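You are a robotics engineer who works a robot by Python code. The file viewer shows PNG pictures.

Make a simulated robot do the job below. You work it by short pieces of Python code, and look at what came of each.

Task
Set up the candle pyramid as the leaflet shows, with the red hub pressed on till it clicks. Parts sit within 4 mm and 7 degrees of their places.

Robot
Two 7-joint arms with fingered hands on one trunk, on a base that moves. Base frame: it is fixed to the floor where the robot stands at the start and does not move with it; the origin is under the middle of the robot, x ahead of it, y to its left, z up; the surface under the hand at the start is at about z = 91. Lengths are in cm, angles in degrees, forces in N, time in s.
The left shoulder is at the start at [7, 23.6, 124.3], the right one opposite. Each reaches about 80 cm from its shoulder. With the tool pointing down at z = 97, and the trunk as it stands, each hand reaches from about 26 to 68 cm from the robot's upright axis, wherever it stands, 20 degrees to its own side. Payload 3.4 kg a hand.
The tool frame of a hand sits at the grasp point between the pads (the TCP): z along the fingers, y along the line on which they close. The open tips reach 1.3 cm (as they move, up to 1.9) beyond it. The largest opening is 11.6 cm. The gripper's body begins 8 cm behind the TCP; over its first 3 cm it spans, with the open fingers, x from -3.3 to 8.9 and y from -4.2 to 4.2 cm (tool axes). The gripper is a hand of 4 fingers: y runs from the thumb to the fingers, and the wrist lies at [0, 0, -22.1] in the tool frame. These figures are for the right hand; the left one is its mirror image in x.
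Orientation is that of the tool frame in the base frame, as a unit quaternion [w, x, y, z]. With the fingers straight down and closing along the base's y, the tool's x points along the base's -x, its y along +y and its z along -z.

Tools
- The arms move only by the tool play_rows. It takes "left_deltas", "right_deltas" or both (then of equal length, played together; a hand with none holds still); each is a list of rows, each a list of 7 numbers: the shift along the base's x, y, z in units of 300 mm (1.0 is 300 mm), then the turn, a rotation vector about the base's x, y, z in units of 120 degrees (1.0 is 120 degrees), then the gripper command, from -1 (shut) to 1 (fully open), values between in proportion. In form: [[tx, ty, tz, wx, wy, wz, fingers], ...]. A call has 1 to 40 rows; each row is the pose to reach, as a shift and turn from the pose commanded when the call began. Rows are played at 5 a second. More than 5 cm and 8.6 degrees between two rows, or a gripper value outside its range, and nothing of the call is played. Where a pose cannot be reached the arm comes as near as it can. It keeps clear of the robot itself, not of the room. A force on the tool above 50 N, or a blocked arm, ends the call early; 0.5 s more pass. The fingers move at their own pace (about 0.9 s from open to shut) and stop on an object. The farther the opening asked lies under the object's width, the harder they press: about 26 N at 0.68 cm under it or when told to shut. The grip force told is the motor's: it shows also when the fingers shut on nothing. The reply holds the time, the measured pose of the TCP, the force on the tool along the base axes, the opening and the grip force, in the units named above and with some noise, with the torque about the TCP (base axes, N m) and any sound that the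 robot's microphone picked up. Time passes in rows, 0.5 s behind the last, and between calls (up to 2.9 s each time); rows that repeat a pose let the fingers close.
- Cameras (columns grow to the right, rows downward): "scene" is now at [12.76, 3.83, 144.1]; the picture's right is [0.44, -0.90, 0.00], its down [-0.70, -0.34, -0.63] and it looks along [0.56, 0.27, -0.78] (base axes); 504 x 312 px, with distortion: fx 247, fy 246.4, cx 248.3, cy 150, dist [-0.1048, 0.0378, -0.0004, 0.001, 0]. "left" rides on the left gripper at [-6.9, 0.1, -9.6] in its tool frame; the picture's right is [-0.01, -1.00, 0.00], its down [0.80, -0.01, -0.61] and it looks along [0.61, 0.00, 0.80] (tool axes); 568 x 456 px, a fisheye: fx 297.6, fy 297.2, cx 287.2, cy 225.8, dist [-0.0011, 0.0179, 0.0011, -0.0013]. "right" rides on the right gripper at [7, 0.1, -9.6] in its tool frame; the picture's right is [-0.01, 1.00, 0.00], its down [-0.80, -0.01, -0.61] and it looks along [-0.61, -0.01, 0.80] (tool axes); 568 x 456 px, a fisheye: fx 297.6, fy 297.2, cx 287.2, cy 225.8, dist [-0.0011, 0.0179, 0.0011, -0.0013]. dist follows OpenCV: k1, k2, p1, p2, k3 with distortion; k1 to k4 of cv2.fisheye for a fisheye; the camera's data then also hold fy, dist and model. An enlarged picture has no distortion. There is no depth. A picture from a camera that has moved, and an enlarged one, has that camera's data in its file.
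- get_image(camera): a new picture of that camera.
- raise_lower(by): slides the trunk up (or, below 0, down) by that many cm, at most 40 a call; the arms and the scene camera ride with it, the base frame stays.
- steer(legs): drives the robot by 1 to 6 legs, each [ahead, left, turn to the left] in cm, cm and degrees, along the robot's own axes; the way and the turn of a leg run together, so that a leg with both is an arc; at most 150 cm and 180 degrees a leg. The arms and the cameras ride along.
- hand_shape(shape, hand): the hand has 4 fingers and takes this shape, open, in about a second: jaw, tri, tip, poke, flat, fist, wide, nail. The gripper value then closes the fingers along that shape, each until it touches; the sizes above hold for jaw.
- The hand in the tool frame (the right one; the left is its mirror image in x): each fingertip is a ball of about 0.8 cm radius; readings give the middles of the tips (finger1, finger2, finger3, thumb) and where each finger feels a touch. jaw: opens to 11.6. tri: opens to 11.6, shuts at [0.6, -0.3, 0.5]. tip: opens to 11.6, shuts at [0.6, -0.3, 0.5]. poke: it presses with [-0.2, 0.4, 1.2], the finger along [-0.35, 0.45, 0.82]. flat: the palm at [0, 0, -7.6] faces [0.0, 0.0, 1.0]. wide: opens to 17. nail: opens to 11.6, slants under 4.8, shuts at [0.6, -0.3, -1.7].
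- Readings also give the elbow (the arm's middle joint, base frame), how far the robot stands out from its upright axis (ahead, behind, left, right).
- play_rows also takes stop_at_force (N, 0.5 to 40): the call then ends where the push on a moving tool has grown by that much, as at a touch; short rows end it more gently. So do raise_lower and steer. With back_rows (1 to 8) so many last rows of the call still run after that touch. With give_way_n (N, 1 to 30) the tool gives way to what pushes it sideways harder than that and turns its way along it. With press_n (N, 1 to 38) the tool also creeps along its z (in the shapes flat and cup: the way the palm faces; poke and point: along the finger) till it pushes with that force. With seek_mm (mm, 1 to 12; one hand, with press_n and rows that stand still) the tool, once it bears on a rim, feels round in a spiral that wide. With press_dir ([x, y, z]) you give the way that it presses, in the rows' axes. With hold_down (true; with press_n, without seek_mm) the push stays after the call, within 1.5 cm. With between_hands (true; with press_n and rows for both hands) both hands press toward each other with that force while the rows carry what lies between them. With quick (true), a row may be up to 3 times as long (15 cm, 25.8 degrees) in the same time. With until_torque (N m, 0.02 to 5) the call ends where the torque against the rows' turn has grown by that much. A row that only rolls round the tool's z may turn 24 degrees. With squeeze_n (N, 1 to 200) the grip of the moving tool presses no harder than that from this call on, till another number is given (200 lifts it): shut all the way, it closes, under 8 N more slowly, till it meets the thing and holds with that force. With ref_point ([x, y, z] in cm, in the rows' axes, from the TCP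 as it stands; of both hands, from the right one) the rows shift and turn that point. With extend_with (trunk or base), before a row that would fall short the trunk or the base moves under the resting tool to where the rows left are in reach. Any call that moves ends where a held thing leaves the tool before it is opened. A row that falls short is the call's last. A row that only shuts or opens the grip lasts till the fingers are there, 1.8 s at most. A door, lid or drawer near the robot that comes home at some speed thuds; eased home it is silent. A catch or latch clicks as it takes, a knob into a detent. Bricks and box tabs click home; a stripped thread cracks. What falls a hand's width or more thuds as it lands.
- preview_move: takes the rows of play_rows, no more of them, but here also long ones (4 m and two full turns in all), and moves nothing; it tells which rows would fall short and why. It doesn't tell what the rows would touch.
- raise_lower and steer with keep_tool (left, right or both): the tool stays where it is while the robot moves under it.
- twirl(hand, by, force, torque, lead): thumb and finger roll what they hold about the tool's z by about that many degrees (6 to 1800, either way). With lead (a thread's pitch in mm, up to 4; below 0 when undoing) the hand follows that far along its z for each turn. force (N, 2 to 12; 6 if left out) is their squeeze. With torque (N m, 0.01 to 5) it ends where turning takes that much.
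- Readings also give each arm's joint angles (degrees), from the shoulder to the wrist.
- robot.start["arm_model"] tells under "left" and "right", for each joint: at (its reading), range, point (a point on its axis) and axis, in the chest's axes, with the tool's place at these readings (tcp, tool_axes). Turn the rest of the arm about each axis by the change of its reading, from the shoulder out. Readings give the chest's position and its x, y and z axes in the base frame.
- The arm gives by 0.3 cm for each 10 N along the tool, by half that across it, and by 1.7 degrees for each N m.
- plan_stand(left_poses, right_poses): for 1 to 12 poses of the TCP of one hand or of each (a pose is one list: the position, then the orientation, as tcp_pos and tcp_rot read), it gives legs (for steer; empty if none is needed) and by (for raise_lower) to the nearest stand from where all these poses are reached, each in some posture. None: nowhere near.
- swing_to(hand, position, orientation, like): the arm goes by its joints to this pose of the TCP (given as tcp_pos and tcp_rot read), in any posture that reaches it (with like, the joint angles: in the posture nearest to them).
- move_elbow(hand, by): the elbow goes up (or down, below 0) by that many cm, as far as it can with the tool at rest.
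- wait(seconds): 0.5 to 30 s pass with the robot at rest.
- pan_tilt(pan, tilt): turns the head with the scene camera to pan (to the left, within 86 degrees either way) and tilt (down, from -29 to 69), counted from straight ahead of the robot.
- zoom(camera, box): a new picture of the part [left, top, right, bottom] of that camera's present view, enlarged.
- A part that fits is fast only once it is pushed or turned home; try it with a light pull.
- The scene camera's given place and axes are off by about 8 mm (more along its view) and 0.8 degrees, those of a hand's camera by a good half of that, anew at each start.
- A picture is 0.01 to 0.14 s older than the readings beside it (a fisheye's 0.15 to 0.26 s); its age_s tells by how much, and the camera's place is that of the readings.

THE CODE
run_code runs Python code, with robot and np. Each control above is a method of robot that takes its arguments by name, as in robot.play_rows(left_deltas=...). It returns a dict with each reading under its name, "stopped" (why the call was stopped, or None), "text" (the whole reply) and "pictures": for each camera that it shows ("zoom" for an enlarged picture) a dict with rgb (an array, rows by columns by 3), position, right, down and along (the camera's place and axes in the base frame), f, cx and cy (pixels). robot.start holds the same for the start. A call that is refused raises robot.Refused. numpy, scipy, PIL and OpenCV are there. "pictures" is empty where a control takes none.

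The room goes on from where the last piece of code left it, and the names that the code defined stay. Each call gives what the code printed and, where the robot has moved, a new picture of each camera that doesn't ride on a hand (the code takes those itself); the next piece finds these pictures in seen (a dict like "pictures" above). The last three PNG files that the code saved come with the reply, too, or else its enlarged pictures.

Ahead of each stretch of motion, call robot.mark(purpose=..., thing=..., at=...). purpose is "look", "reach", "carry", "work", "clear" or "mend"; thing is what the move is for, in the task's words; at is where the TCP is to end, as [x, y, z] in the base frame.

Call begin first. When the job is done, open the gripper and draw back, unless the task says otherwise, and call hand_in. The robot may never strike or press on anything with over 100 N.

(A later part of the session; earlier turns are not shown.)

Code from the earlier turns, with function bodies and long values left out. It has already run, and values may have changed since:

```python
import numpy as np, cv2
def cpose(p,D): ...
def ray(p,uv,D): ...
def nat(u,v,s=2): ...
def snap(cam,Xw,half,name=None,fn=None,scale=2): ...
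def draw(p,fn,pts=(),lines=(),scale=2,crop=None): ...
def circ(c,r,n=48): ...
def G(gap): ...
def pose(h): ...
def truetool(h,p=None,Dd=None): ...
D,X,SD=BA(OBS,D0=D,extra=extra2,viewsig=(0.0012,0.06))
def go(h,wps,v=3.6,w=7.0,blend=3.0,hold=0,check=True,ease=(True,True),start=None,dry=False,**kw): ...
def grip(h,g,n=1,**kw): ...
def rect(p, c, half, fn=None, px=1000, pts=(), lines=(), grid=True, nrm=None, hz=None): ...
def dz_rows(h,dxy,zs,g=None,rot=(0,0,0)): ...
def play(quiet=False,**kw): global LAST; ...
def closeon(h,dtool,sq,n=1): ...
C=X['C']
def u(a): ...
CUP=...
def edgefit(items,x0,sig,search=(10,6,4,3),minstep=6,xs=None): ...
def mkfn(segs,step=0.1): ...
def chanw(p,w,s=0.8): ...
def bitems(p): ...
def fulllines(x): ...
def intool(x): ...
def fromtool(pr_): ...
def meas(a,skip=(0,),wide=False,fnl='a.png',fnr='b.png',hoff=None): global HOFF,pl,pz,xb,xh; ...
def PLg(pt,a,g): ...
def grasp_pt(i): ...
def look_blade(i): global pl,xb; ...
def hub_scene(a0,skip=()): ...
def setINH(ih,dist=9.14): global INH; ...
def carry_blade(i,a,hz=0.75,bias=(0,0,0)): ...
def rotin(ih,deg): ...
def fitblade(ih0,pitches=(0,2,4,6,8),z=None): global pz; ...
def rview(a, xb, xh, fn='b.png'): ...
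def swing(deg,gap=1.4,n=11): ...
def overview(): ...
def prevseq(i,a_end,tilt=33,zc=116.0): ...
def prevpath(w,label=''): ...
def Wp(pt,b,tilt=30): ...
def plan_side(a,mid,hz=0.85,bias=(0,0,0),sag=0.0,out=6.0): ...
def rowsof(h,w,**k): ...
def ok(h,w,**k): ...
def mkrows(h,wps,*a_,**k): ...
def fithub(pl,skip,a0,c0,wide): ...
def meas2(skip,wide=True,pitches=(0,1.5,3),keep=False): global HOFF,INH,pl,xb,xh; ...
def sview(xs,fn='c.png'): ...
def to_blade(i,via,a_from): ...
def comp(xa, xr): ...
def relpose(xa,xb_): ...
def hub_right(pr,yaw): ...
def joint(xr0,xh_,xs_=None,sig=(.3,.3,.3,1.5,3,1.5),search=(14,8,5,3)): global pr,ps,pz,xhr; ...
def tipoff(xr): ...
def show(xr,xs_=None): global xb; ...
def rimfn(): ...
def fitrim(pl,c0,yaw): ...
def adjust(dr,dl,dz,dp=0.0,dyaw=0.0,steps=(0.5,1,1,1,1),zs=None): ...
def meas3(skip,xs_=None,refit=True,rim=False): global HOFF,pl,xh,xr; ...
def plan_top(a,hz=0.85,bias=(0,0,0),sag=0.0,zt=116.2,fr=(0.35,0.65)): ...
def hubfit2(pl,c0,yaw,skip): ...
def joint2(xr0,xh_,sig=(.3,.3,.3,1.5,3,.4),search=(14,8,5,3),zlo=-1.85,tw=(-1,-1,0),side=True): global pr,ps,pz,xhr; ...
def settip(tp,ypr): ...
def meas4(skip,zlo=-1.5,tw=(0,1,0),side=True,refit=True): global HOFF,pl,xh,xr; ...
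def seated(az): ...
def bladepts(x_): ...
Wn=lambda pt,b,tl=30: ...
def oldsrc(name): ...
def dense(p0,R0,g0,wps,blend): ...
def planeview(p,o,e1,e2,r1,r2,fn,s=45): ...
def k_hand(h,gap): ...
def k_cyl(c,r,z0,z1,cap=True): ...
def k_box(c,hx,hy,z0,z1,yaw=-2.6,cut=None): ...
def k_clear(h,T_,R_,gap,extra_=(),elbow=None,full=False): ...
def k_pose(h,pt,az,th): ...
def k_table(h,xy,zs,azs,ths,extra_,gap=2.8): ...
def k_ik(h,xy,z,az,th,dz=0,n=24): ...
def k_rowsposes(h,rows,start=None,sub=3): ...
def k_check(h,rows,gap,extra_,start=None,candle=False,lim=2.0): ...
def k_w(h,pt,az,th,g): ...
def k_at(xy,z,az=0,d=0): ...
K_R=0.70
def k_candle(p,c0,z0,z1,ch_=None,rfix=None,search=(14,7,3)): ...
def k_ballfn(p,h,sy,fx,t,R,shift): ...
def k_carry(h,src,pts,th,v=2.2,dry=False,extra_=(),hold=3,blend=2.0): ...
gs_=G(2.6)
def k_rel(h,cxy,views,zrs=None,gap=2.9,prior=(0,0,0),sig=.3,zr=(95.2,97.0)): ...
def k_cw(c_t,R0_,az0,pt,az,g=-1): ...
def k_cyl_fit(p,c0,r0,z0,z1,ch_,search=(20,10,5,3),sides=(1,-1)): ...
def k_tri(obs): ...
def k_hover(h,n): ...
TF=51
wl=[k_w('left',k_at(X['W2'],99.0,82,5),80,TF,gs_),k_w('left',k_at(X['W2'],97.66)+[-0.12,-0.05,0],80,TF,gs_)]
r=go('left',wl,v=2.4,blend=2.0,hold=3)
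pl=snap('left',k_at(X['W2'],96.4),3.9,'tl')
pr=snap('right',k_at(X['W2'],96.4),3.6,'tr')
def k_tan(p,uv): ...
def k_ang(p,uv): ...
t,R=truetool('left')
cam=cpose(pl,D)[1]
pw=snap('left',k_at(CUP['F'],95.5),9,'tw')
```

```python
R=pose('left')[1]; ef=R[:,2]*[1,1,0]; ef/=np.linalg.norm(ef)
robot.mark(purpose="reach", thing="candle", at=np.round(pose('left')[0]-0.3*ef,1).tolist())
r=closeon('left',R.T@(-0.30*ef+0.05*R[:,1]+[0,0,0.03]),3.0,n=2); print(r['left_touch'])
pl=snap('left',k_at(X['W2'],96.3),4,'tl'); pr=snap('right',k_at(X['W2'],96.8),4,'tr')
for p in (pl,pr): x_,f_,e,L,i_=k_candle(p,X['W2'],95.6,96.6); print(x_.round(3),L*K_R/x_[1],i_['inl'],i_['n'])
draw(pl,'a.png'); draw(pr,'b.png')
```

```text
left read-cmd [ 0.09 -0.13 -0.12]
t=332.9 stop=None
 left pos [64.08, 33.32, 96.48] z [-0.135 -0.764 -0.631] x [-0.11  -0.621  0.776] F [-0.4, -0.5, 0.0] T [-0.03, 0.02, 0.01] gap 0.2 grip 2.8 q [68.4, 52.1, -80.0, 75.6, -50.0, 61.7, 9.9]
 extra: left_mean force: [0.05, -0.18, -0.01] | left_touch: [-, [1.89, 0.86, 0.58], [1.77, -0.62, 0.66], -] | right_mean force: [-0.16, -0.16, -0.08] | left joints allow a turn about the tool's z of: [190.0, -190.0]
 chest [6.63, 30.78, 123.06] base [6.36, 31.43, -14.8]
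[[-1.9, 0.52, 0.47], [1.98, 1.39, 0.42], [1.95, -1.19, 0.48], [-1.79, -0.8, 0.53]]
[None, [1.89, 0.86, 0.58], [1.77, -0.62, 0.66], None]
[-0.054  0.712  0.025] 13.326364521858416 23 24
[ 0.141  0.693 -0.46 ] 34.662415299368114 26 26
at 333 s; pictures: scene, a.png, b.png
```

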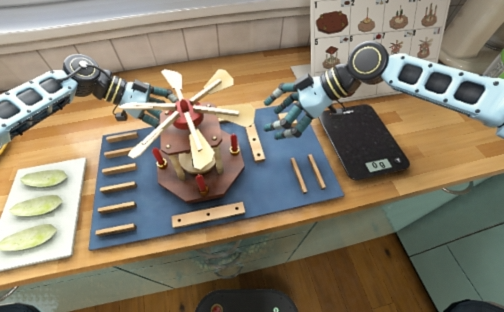

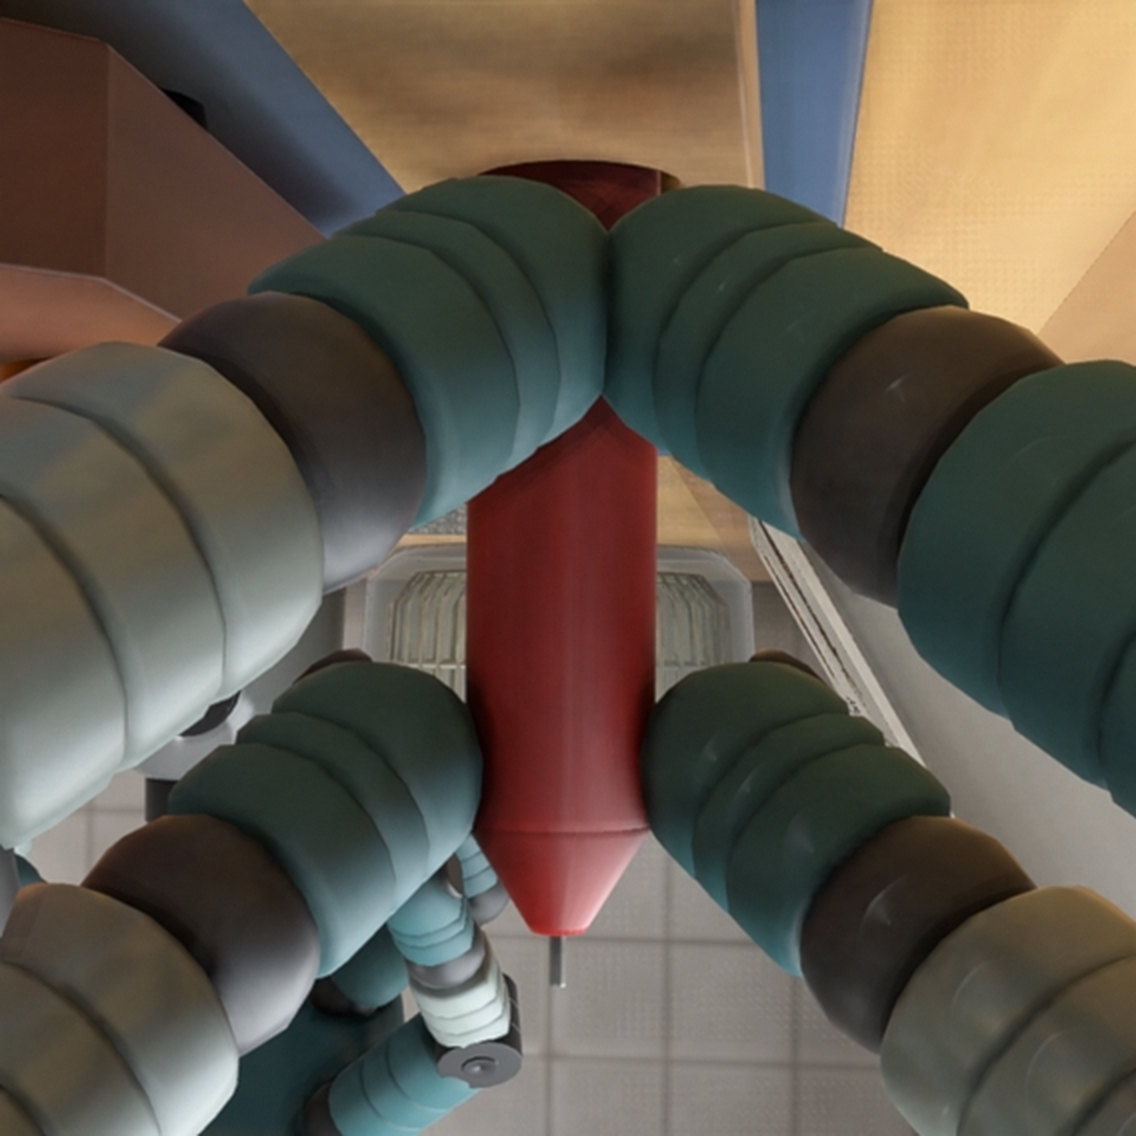

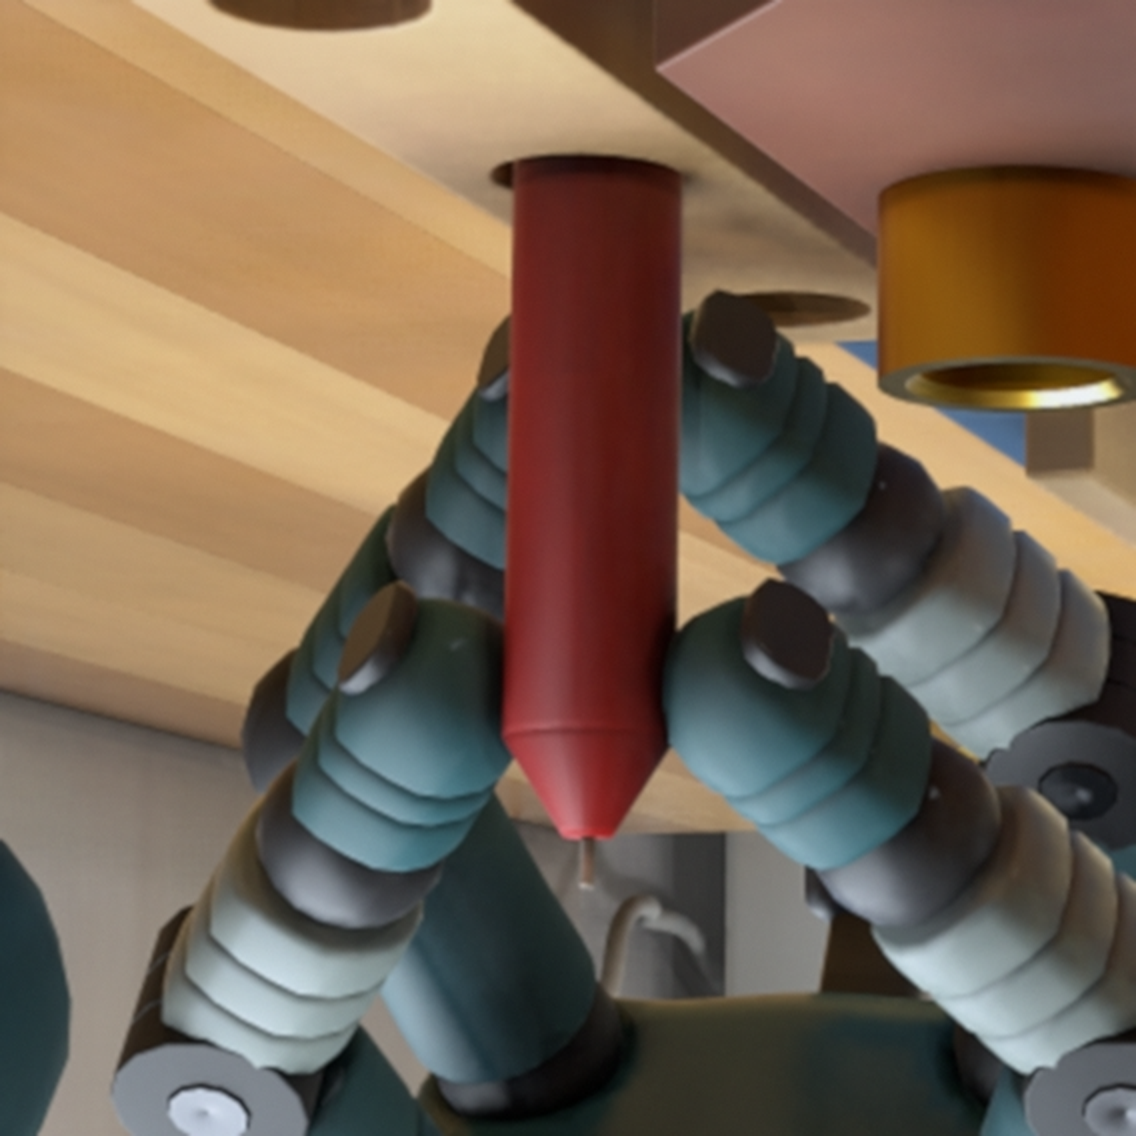

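```python
p0,R0=pose('left'); c_tL=R0.T@(k_at(X['W2'],97.65)+0.08*R0[:,1]-p0); R0L=R0.copy(); print(c_tL.round(2))
w=[k_cw(c_tL,R0L,80,pt,az) for pt,az in [(k_at(X['W2'],100.6)+0.08*R0[:,1],80),([62.4,31.7,101.7],54),(k_at(CUP['F'],101.95,42,1.5),47)]]
rows=mkrows('left',w,v=1.8,w=6.0,blend=0.9,start=(p0,R0)); print(np.round(np.array(rows)*[30,30,30,120,120,120,1],1))
k_check('left',rows,1.2,['cL','cR'],start=k_pose('left',k_at(X['W2'],97.65),80,TF),candle=True,lim=3.0)
robot.mark(purpose="carry", thing="candle", at=k_cw(c_tL,R0L,80,k_at(CUP['F'],100),47)[0].round(1).tolist())
r=go('left',w,v=1.8,w=6.0,blend=0.9,hold=2,start=(p0,R0)); print(r['left_elbow'])
pl=snap('left',k_at(CUP['F'],98),6,'tl'); draw(pl,'a.png',lines=[circ(k_at(CUP['F'],95.9),1.05)])
pr=snap('right',k_at(CUP['F'],102),10,'tr'); rect(pr,k_at(CUP['F'],103),9,'b.png',hz=10,px=1200,lines=[circ(k_at(CUP['F'],95.9),1.05)])
ps=snap('scene',[58,35,106],14,'ts'); draw(ps,'c.png')
```

```text
[2.   0.01 0.6 ]
[[  0.    0.    0.4   0.    0.    0.   -1. ]
 [  0.    0.    1.4   0.    0.    0.   -1. ]
 [ -0.   -0.    2.8   0.    0.   -1.7  -1. ]
 [ -0.2  -0.1   3.2   0.    0.   -7.1  -1. ]
 [ -0.3  -0.1   3.5   0.   -0.  -12.6  -1. ]
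 [ -0.5  -0.2   3.7  -0.    0.  -18.   -1. ]
 [ -0.7  -0.3   3.9   0.    0.  -23.4  -1. ]
 [ -1.3  -0.7   4.1  -0.    0.  -28.5  -1. ]
 [ -2.   -1.3   4.3  -0.    0.  -31.8  -1. ]
 [ -2.3  -1.5   4.3  -0.    0.  -33.   -1. ]]
10 rows; 0: 0.4 rack/fingn | 1: 1.0 rack/fingn | 2: 2.0 base/fingn | 3: 2.1 base/candle | 4: 2.0 base/candle | 5: 2.0 base/candle | 6: 1.9 cups/candle | 7: 1.2 cups/candle | 8: 0.6 cups/candle | 9: 0.6 cups/candle
  left read-cmd [ 0.04 -0.27 -0.17]
t=335.6 stop=None
 left pos [61.7, 31.67, 100.73] z [-0.527 -0.57  -0.631] x [-0.426 -0.465  0.776] F [-0.7, -1.2, 0.0] T [0.02, 0.01, 0.01] gap 0.2 grip 3.2 q [77.1, 31.8, -79.8, 48.1, -50.7, 96.3, -11.7]
 extra: left_mean force: [-0.22, -0.22, -0.02] | left_touch: [-, [1.85, 0.74, 0.5], [1.96, -0.67, 0.57], -] | right_mean force: [0.0, 0.02, 0.01] | left joints allow a turn about the tool's z of: [160.0, -190.0]
 chest [6.62, 30.83, 123.09] base [6.36, 31.43, -14.8]
[45.48, 57.38, 118.21]
at 336 s; pictures: scene, a.png, b.png, c.png
```

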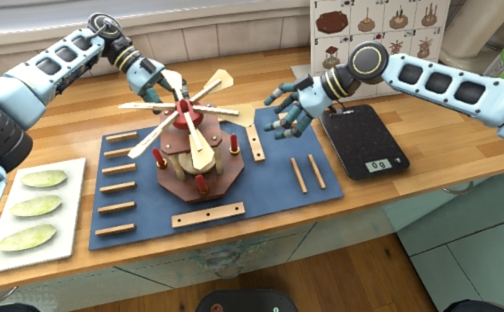

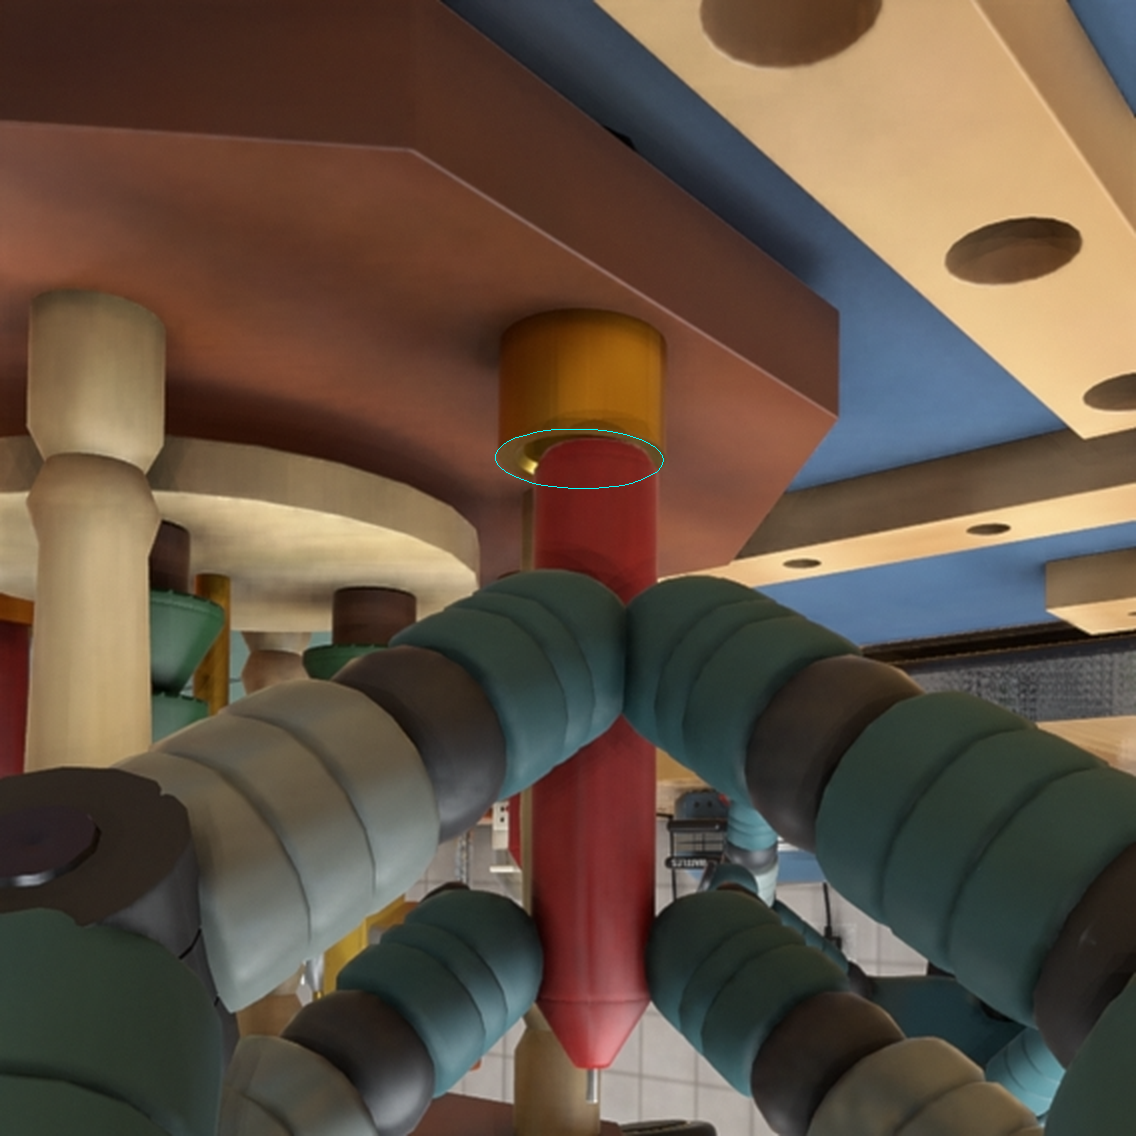

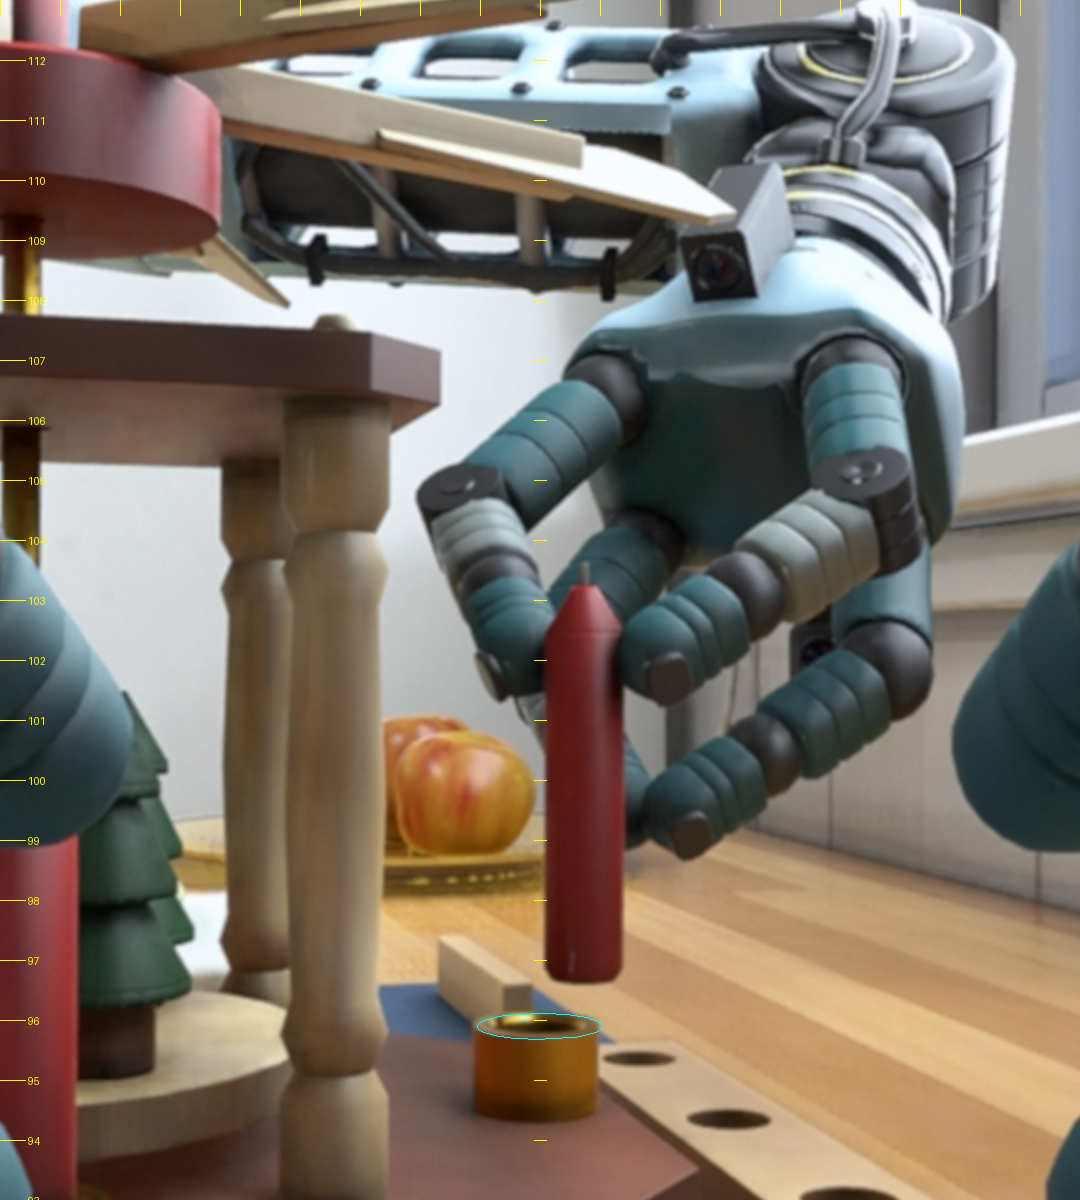

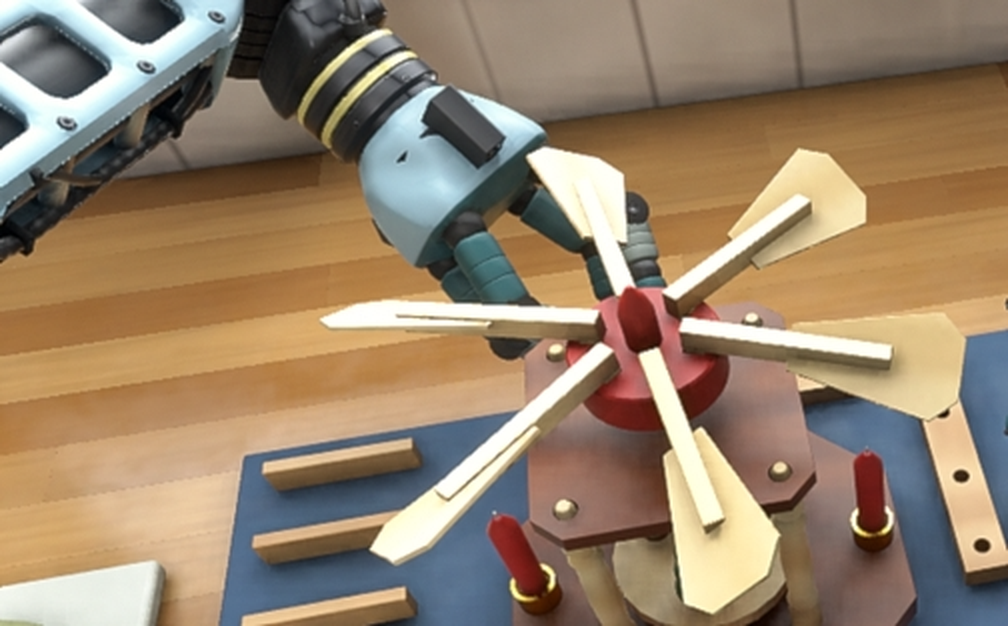

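```python
t,R=truetool('left')
blk=[t+R@np.array([x_,y_,z_]) for x_ in (3.3,5.2) for y_ in (-.8,.8) for z_ in (-8.8,-12.8)]
bl=[l for l in fulllines(seated(8))]
pr=snap('right',[63.5,34,110],4.5,'tr'); draw(pr,'a.png',pts=blk,lines=bl)
ps=snap('scene',[63.5,34,110],5,'ts'); draw(ps,'b.png',pts=blk,lines=bl)
p2=snap('right',k_at(CUP['F'],96.8),2.6,'tr2'); p3=snap('left',k_at(CUP['F'],96.6),3,'tl')
xa,f1,e1,L1,ia,La=k_cyl_fit(p2,CUP['F'],1.05,94.8,95.6,chanw(p2,(0.3,1,-1.5)))
cn=CUP['F']+1.45*u(42); xc,f1c,e1c,L1c,ic,Lc=k_cyl_fit(p2,cn,0.69,97.0,98.0,chanw(p2,(1,-2,0))); print('right: cup',xa.round(3),'candle',xc.round(3),f1.round(3),ia['inl'],ic['inl'])
xa2,f2,e2,L2,ia,La2=k_cyl_fit(p3,CUP['F'],1.05,94.8,95.6,chanw(p3,(0.3,1,-1.5)))
xc2,f2c,e2c,L2c,ic,Lc2=k_cyl_fit(p3,cn,0.69,97.0,97.5,chanw(p3,(1,-2,0))); print('left: cup',xa2.round(3),'candle',xc2.round(3),f2.round(3),ia['inl'],ic['inl'],round(L2,2),round(L2c,2))
m=np.linalg.solve(np.array([f1[:2],f2[:2]]),[xc[0]-xa[0],xc2[0]-xa2[0]]); print('candle off cup',(m+1.45*u(42)[:2]).round(3))
draw(p3,'c.png',lines=La2+Lc2)
```

```text
right: cup [0.082 1.038] candle [-0.019  0.687] [-0.95   0.311  0.   ] 40 50
left: cup [0.03  1.048] candle [0.08  0.689] [ 0.723 -0.691  0.   ] 40 26 14.77 13.33
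candle off cup [1.204 1.029]
at 336 s; pictures: a.png, b.png, c.png
```

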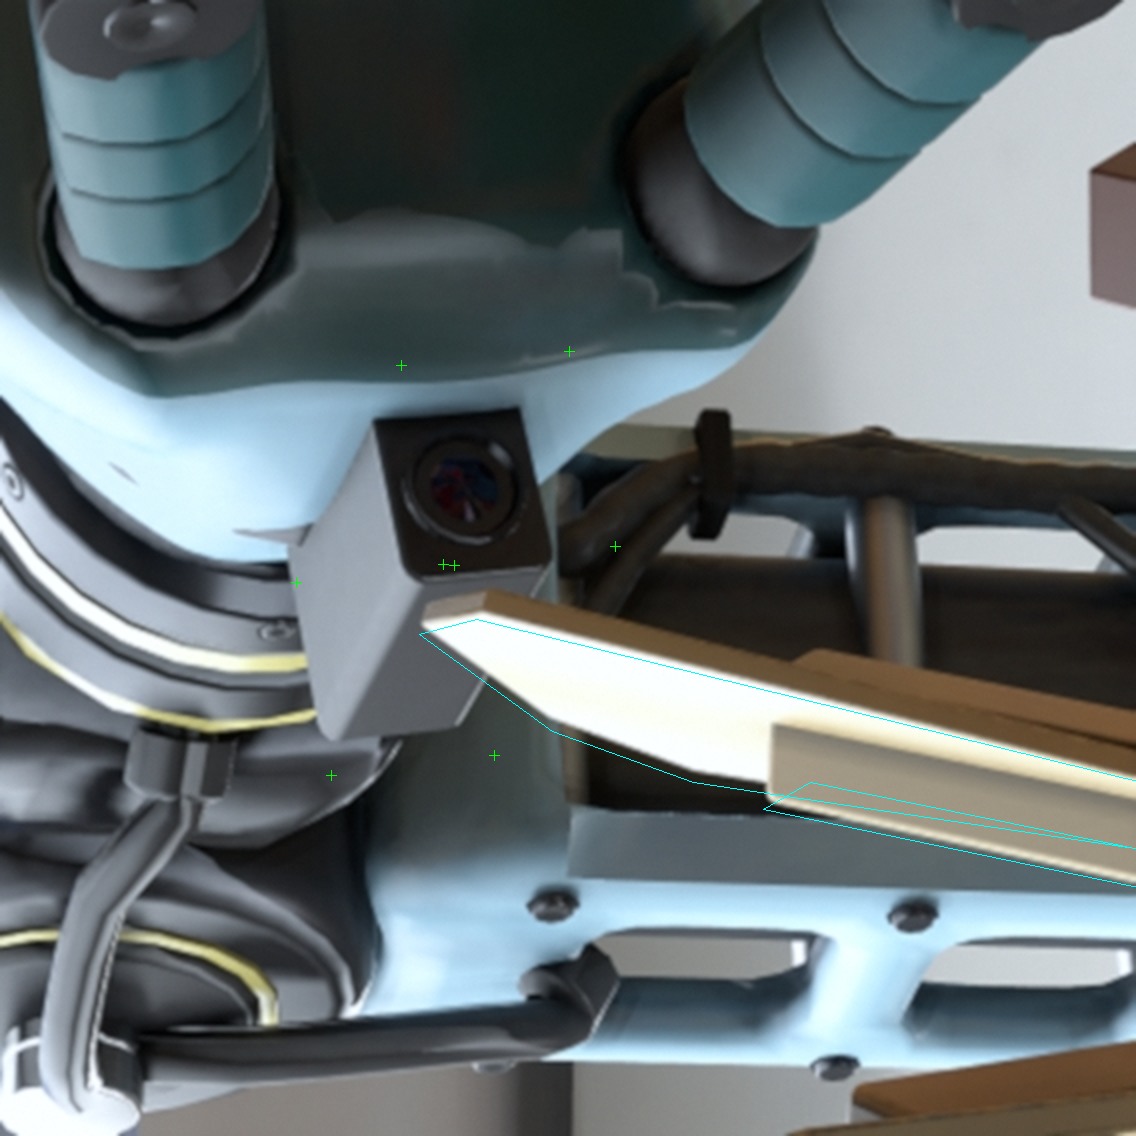

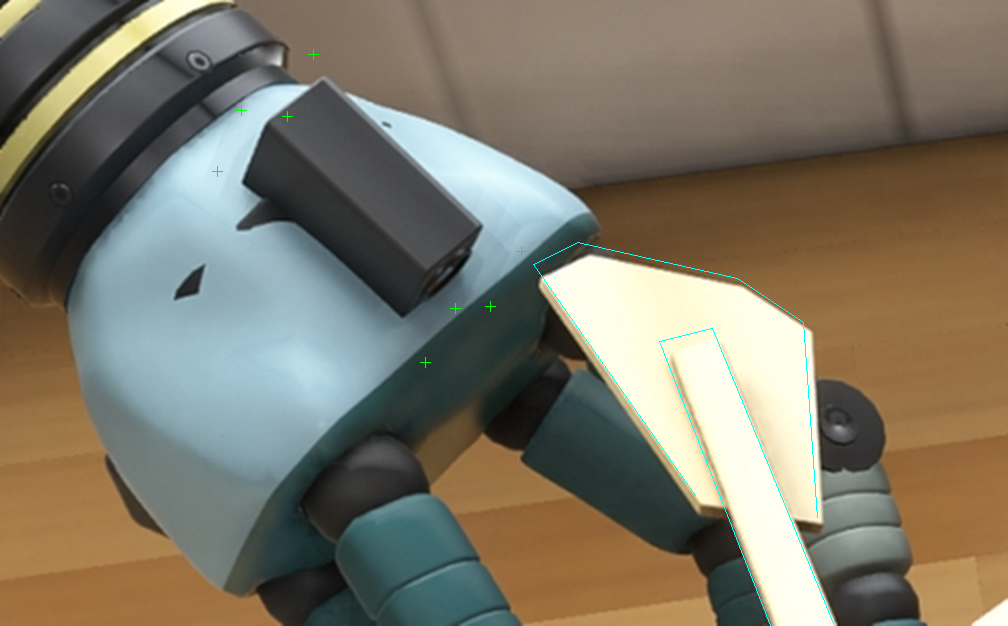

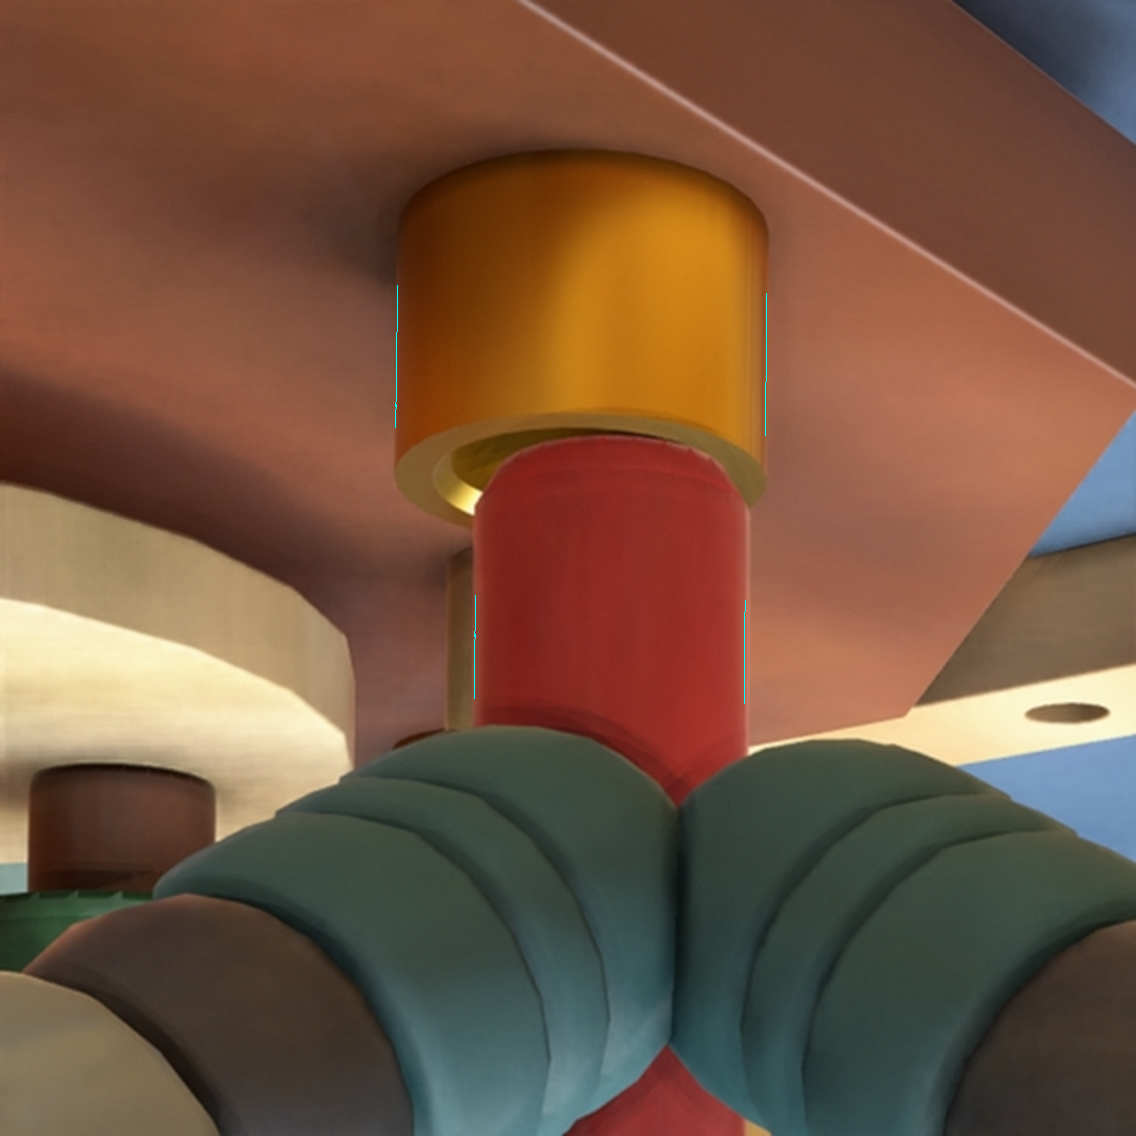

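```python
dv=np.array([-1.17,-1.0,-0.28])
r=play(left_deltas=[[*(dv*s_/30),0,0,0,-1] for s_ in (0.3,0.7,1,1,1,1)])
p2=snap('right',k_at(CUP['F'],96.6),2.6,'tr2'); p3=snap('left',k_at(CUP['F'],96.5),3,'tl')
xa,f1,e1,L1,ia,La=k_cyl_fit(p2,CUP['F'],1.05,94.8,95.6,chanw(p2,(0.3,1,-1.5)))
xc,_,_,_,ic,Lc=k_cyl_fit(p2,CUP['F'],0.69,96.8,97.8,chanw(p2,(1,-2,0))); print('right: cup',xa.round(3),'candle',xc.round(3),ia['inl'],ic['inl'])
xa2,f2,e2,L2,ia,La2=k_cyl_fit(p3,CUP['F'],1.05,94.8,95.6,chanw(p3,(0.3,1,-1.5)))
xc2,_,_,_,ic,Lc2=k_cyl_fit(p3,CUP['F'],0.69,96.7,97.2,chanw(p3,(1,-2,0))); print('left: cup',xa2.round(3),'candle',xc2.round(3),ia['inl'],ic['inl'])
m=np.linalg.solve(np.array([f1[:2],f2[:2]]),[xc[0]-xa[0],xc2[0]-xa2[0]]); print('candle off cup',m.round(3))
draw(p3,'a.png',lines=La2+Lc2); draw(p2,'b.png',lines=La+Lc)
ps=snap('scene',[59,34,107],9,'ts'); draw(ps,'c.png')
```

```text
left read-cmd [ 0.02 -0.14 -0.07]
t=336.8 stop=None
 left pos [60.51, 30.8, 100.55] z [-0.526 -0.572 -0.63 ] x [-0.426 -0.464  0.777] F [-0.6, 0.8, 0.3] T [0.01, 0.0, 0.0] gap 0.2 grip 3.3 q [76.1, 33.7, -79.7, 53.8, -50.6, 93.4, -9.1]
 extra: left_mean force: [-0.05, -0.27, -0.32] | left_touch: [-, [1.94, 0.74, 0.49], [2.05, -0.58, 0.63], -] | right_mean force: [-0.3, -0.14, -0.22] | left joints allow a turn about the tool's z of: [160.0, -190.0]
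 chest [6.62, 30.83, 123.08] base [6.36, 31.43, -14.8]
right: cup [0.079 1.04 ] candle [0.102 0.69 ] 40 50
left: cup [0.082 1.036] candle [0.083 0.694] 40 26
candle off cup [-0.037 -0.041]
at 337 s; pictures: scene, a.png, b.png, c.png
```

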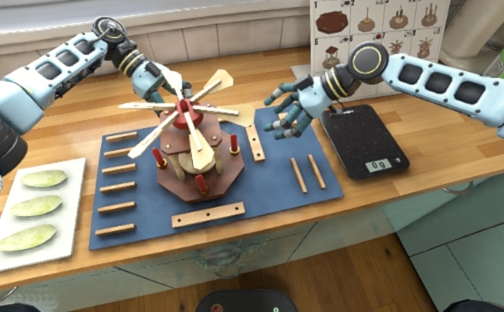

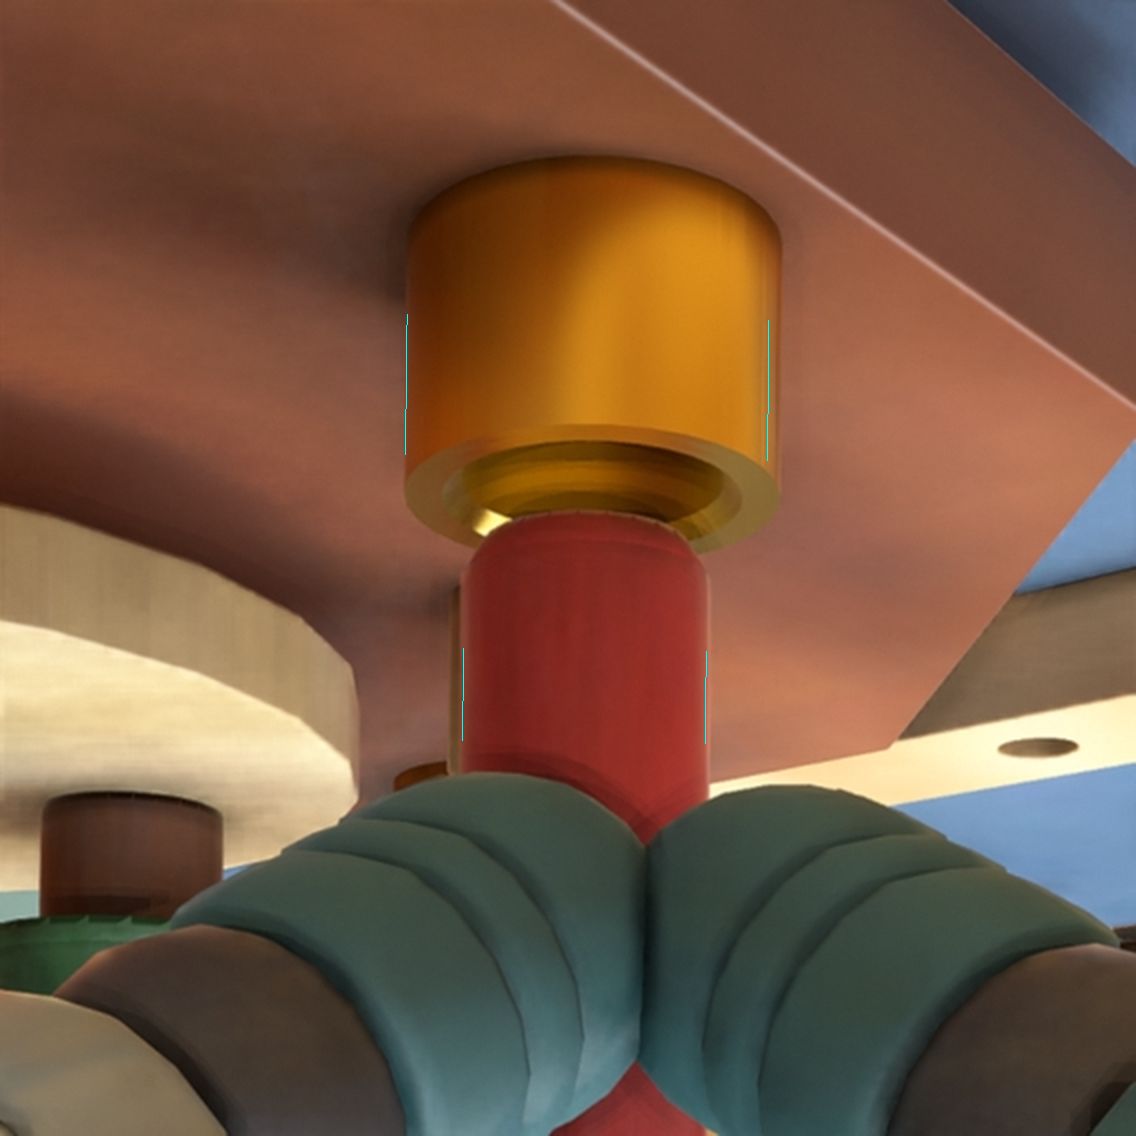

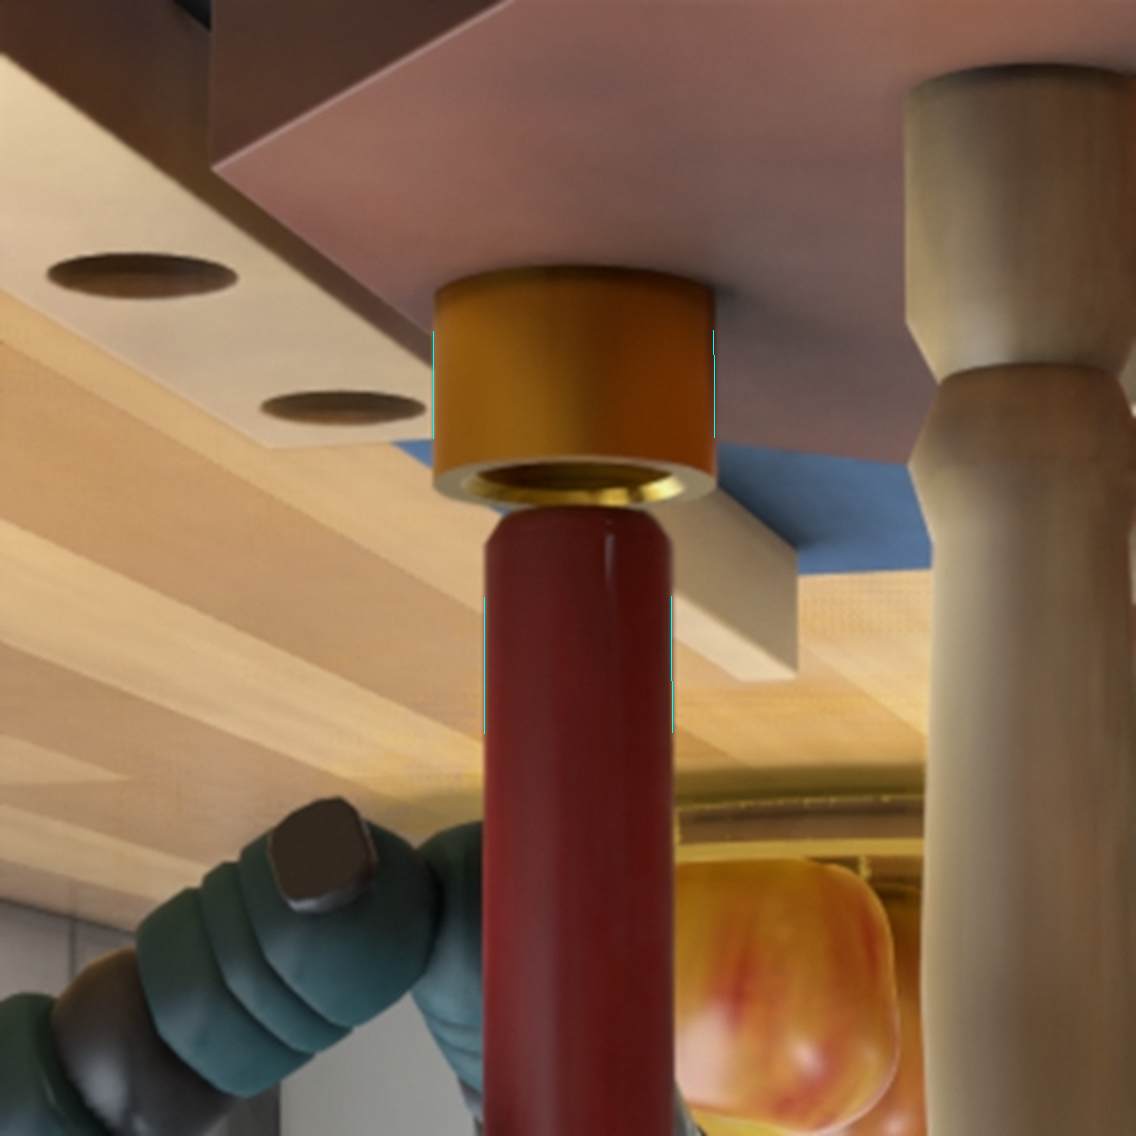

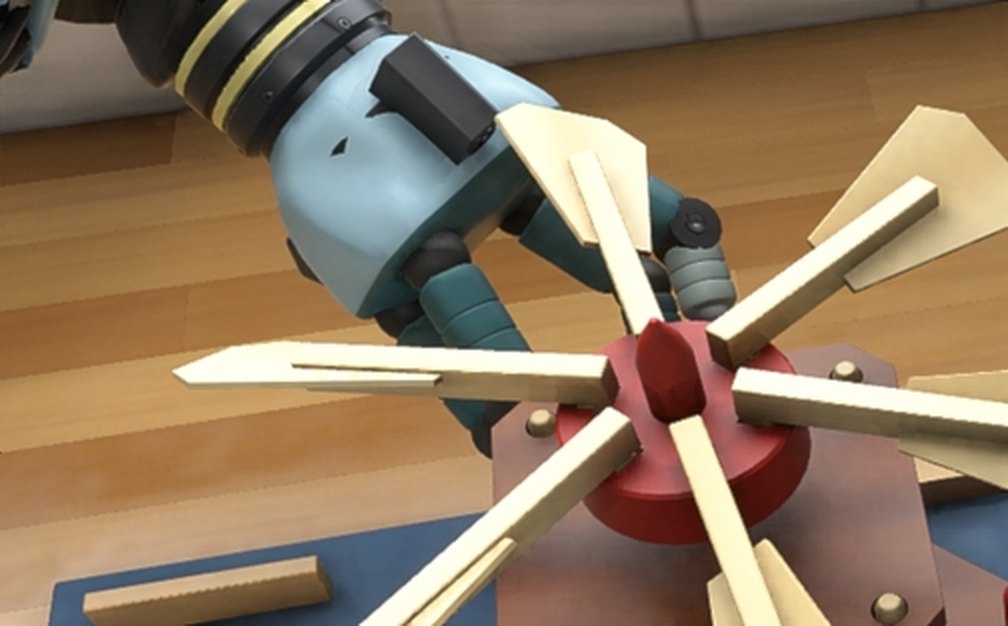

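```python
r=play(left_deltas=dz_rows('left',(0.03,0.0),(-.3,-.75,-1.25,-1.68,-1.68,-1.68)))
p2=snap('right',k_at(CUP['F'],98.5),5,'tr2'); rect(p2,k_at(CUP['F'],98.5),4,'a.png',hz=5,lines=[circ(k_at(CUP['F'],95.9),1.05)])
p0,R0=pose('left'); gr_=G(2.4)
wl=[(p0+3.2*u(45)+[0,0,0.2],R0,gr_),k_w('left',[64.5,38,101],66,50,gr_),k_w('left',[62,49,105],92,48,1.0),k_w('left',[54,55,110],105,46,1.0)]
rows=mkrows('left',wl,v=2.6,blend=1.6,g0=gr_); print(np.round(np.array(rows)*[30,30,30,120,120,120,1],1))
st_=k_pose('left',k_at(CUP['F'],100.0),47,TF)
k_check('left',rows,2.4,['cL','cR','cF'],start=st_,lim=3.5); k_check('left',rows,11.6,['cL','cR','cF'],start=st_,lim=3.5); print(robot.preview_move(left_deltas=rows)['text'])
```

```text
left read-cmd [-0.   -0.12 -0.11]
t=338.1 stop=None
 left pos [60.52, 30.82, 98.83] z [-0.531 -0.567 -0.63 ] x [-0.429 -0.461  0.777] F [0.1, 0.5, 0.5] T [-0.01, 0.02, -0.01] gap 0.2 grip 2.9 q [74.7, 32.7, -80.0, 52.0, -51.1, 92.8, -11.1]
 extra: left_mean force: [0.33, -0.3, -0.13] | left_touch: [-, [1.91, 0.76, 0.49], [1.91, -0.56, 0.62], -] | right_mean force: [-0.25, 0.57, -0.07] | left joints allow a turn about the tool's z of: [160.0, -190.0]
 chest [6.62, 30.82, 123.09] base [6.36, 31.43, -14.8]
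[[ 0.4  0.4  0.   0.   0.   0.  -0.6]
 [ 1.5  1.5  0.1  0.  -0.   0.1 -0.6]
 [ 2.7  3.5  0.4  0.2 -0.1  3.7 -0.6]
 [ 3.5  5.7  0.6  0.4 -0.3 10.3 -0.6]
 [ 4.3  8.   0.9  0.7 -0.5 17.  -0.6]
 [ 4.1 10.3  1.6  1.1 -0.7 23.   1. ]
 [ 3.5 12.5  2.4  1.5 -0.8 28.2  1. ]
 [ 2.8 14.8  3.2  1.9 -0.9 33.5  1. ]
 [ 2.2 17.   4.1  2.3 -1.  38.7  1. ]
 [ 1.5 19.2  4.9  2.8 -1.1 43.8  1. ]
 [-0.1 20.8  5.9  3.2 -1.2 47.4  1. ]
 [-1.9 22.1  7.   3.7 -1.2 50.2  1. ]
 [-3.7 23.4  8.1  4.2 -1.3 53.   1. ]
 [-5.4 24.7  9.2  4.6 -1.3 55.7  1. ]
 [-6.5 25.5  9.9  4.9 -1.3 57.4  1. ]
 [-6.9 25.7 10.1  5.  -1.3 58.   1. ]]
16 rows; 0: 0.5 cF/tipf | 1: 0.7 cF/tipf | 2: 1.9 cF/tipf | 3: 3.1 rack/fingn | 4: 3.4 rack/fingn
16 rows; 0: -0.8 col/tipf | 1: -0.7 col/tipf | 2: 0.7 col/tipf | 3: 2.5 col/tipf
every row is in reach
left fingertips at the last pose, as now bent (base frame): [[52.8, 57.3, 107.3], [52.6, 54.6, 110.1], [55.2, 55.2, 110.0], [54.1, 57.6, 107.3]]
at 338 s; pictures: scene, a.png
```

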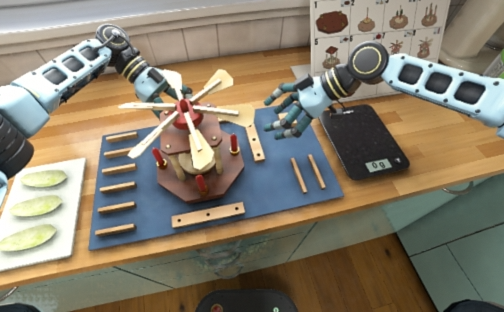

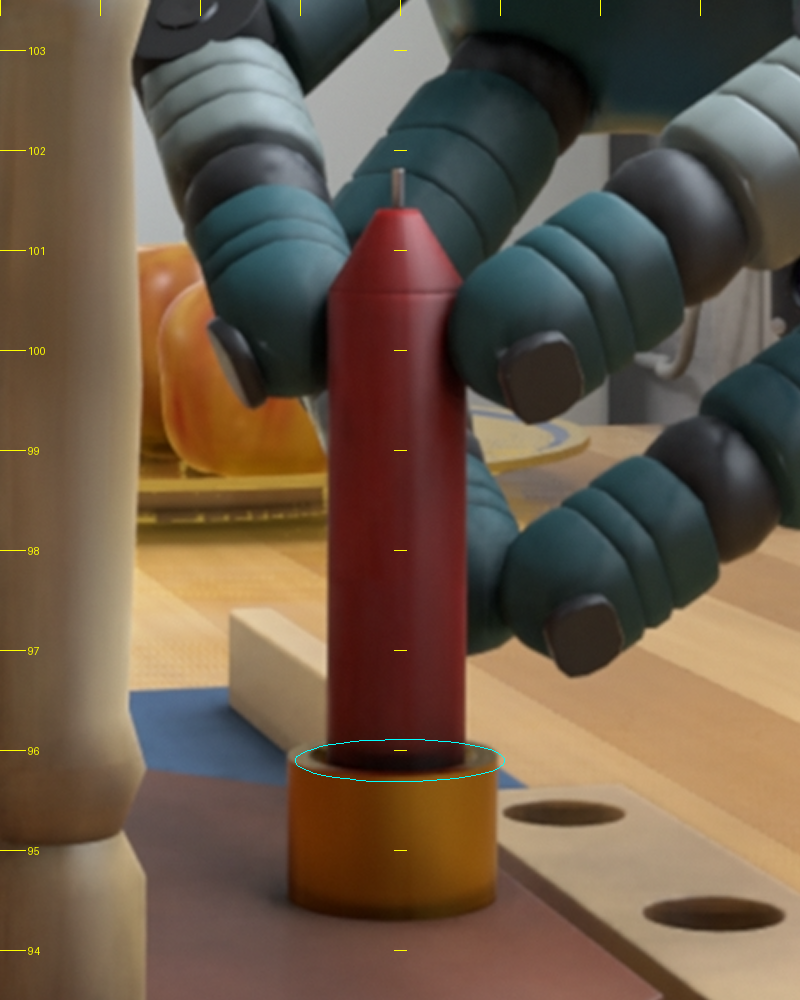

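```python
robot.mark(purpose="clear", thing="candle", at=wl[-1][0].round(1).tolist())
grip('left',gr_,n=1)
r=go('left',wl,v=2.6,blend=1.6)
cc=k_at(C,103)
pr=snap('right',cc,15,'tr'); rect(pr,cc,14,'a.png',hz=12,px=1400)
pl=snap('left',cc,15,'tl'); rect(pl,cc,14,'b.png',hz=12,px=1400)
ps=snap('scene',cc,16,'ts'); draw(ps,'c.png')
```

```text
left read-cmd [-0.01 -0.12 -0.13]
t=339.1 stop=None
 left pos [60.51, 30.82, 98.81] z [-0.529 -0.57  -0.629] x [-0.427 -0.461  0.778] F [0.1, 0.0, -0.4] T [-0.02, -0.01, 0.02] gap 2.49 grip 0.1 q [74.7, 32.7, -80.0, 52.0, -51.1, 92.8, -11.0]
 extra: left_mean force: [0.21, 0.0, 0.11] | right_mean force: [-0.08, 0.08, -0.15] | left joints allow a turn about the tool's z of: [160.0, -190.0]
 chest [6.61, 30.82, 123.08] base [6.36, 31.43, -14.8]
  left read-cmd [-0.   -0.16  0.01]
t=343.4 stop=None
 left pos [53.59, 56.52, 109.07] z [ 0.182 -0.696 -0.694] x [ 0.171 -0.673  0.72 ] F [-0.2, 0.1, -0.6] T [-0.01, -0.01, -0.01] gap 11.52 grip 0.1 q [73.6, 110.3, -75.0, 114.2, -43.6, 64.1, 22.9]
 extra: left joints allow a turn about the tool's z of: [200.0, -200.0]
 chest [6.54, 30.9, 122.98] base [6.36, 31.43, -14.8]
at 343 s; pictures: scene, a.png, b.png, c.png
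```

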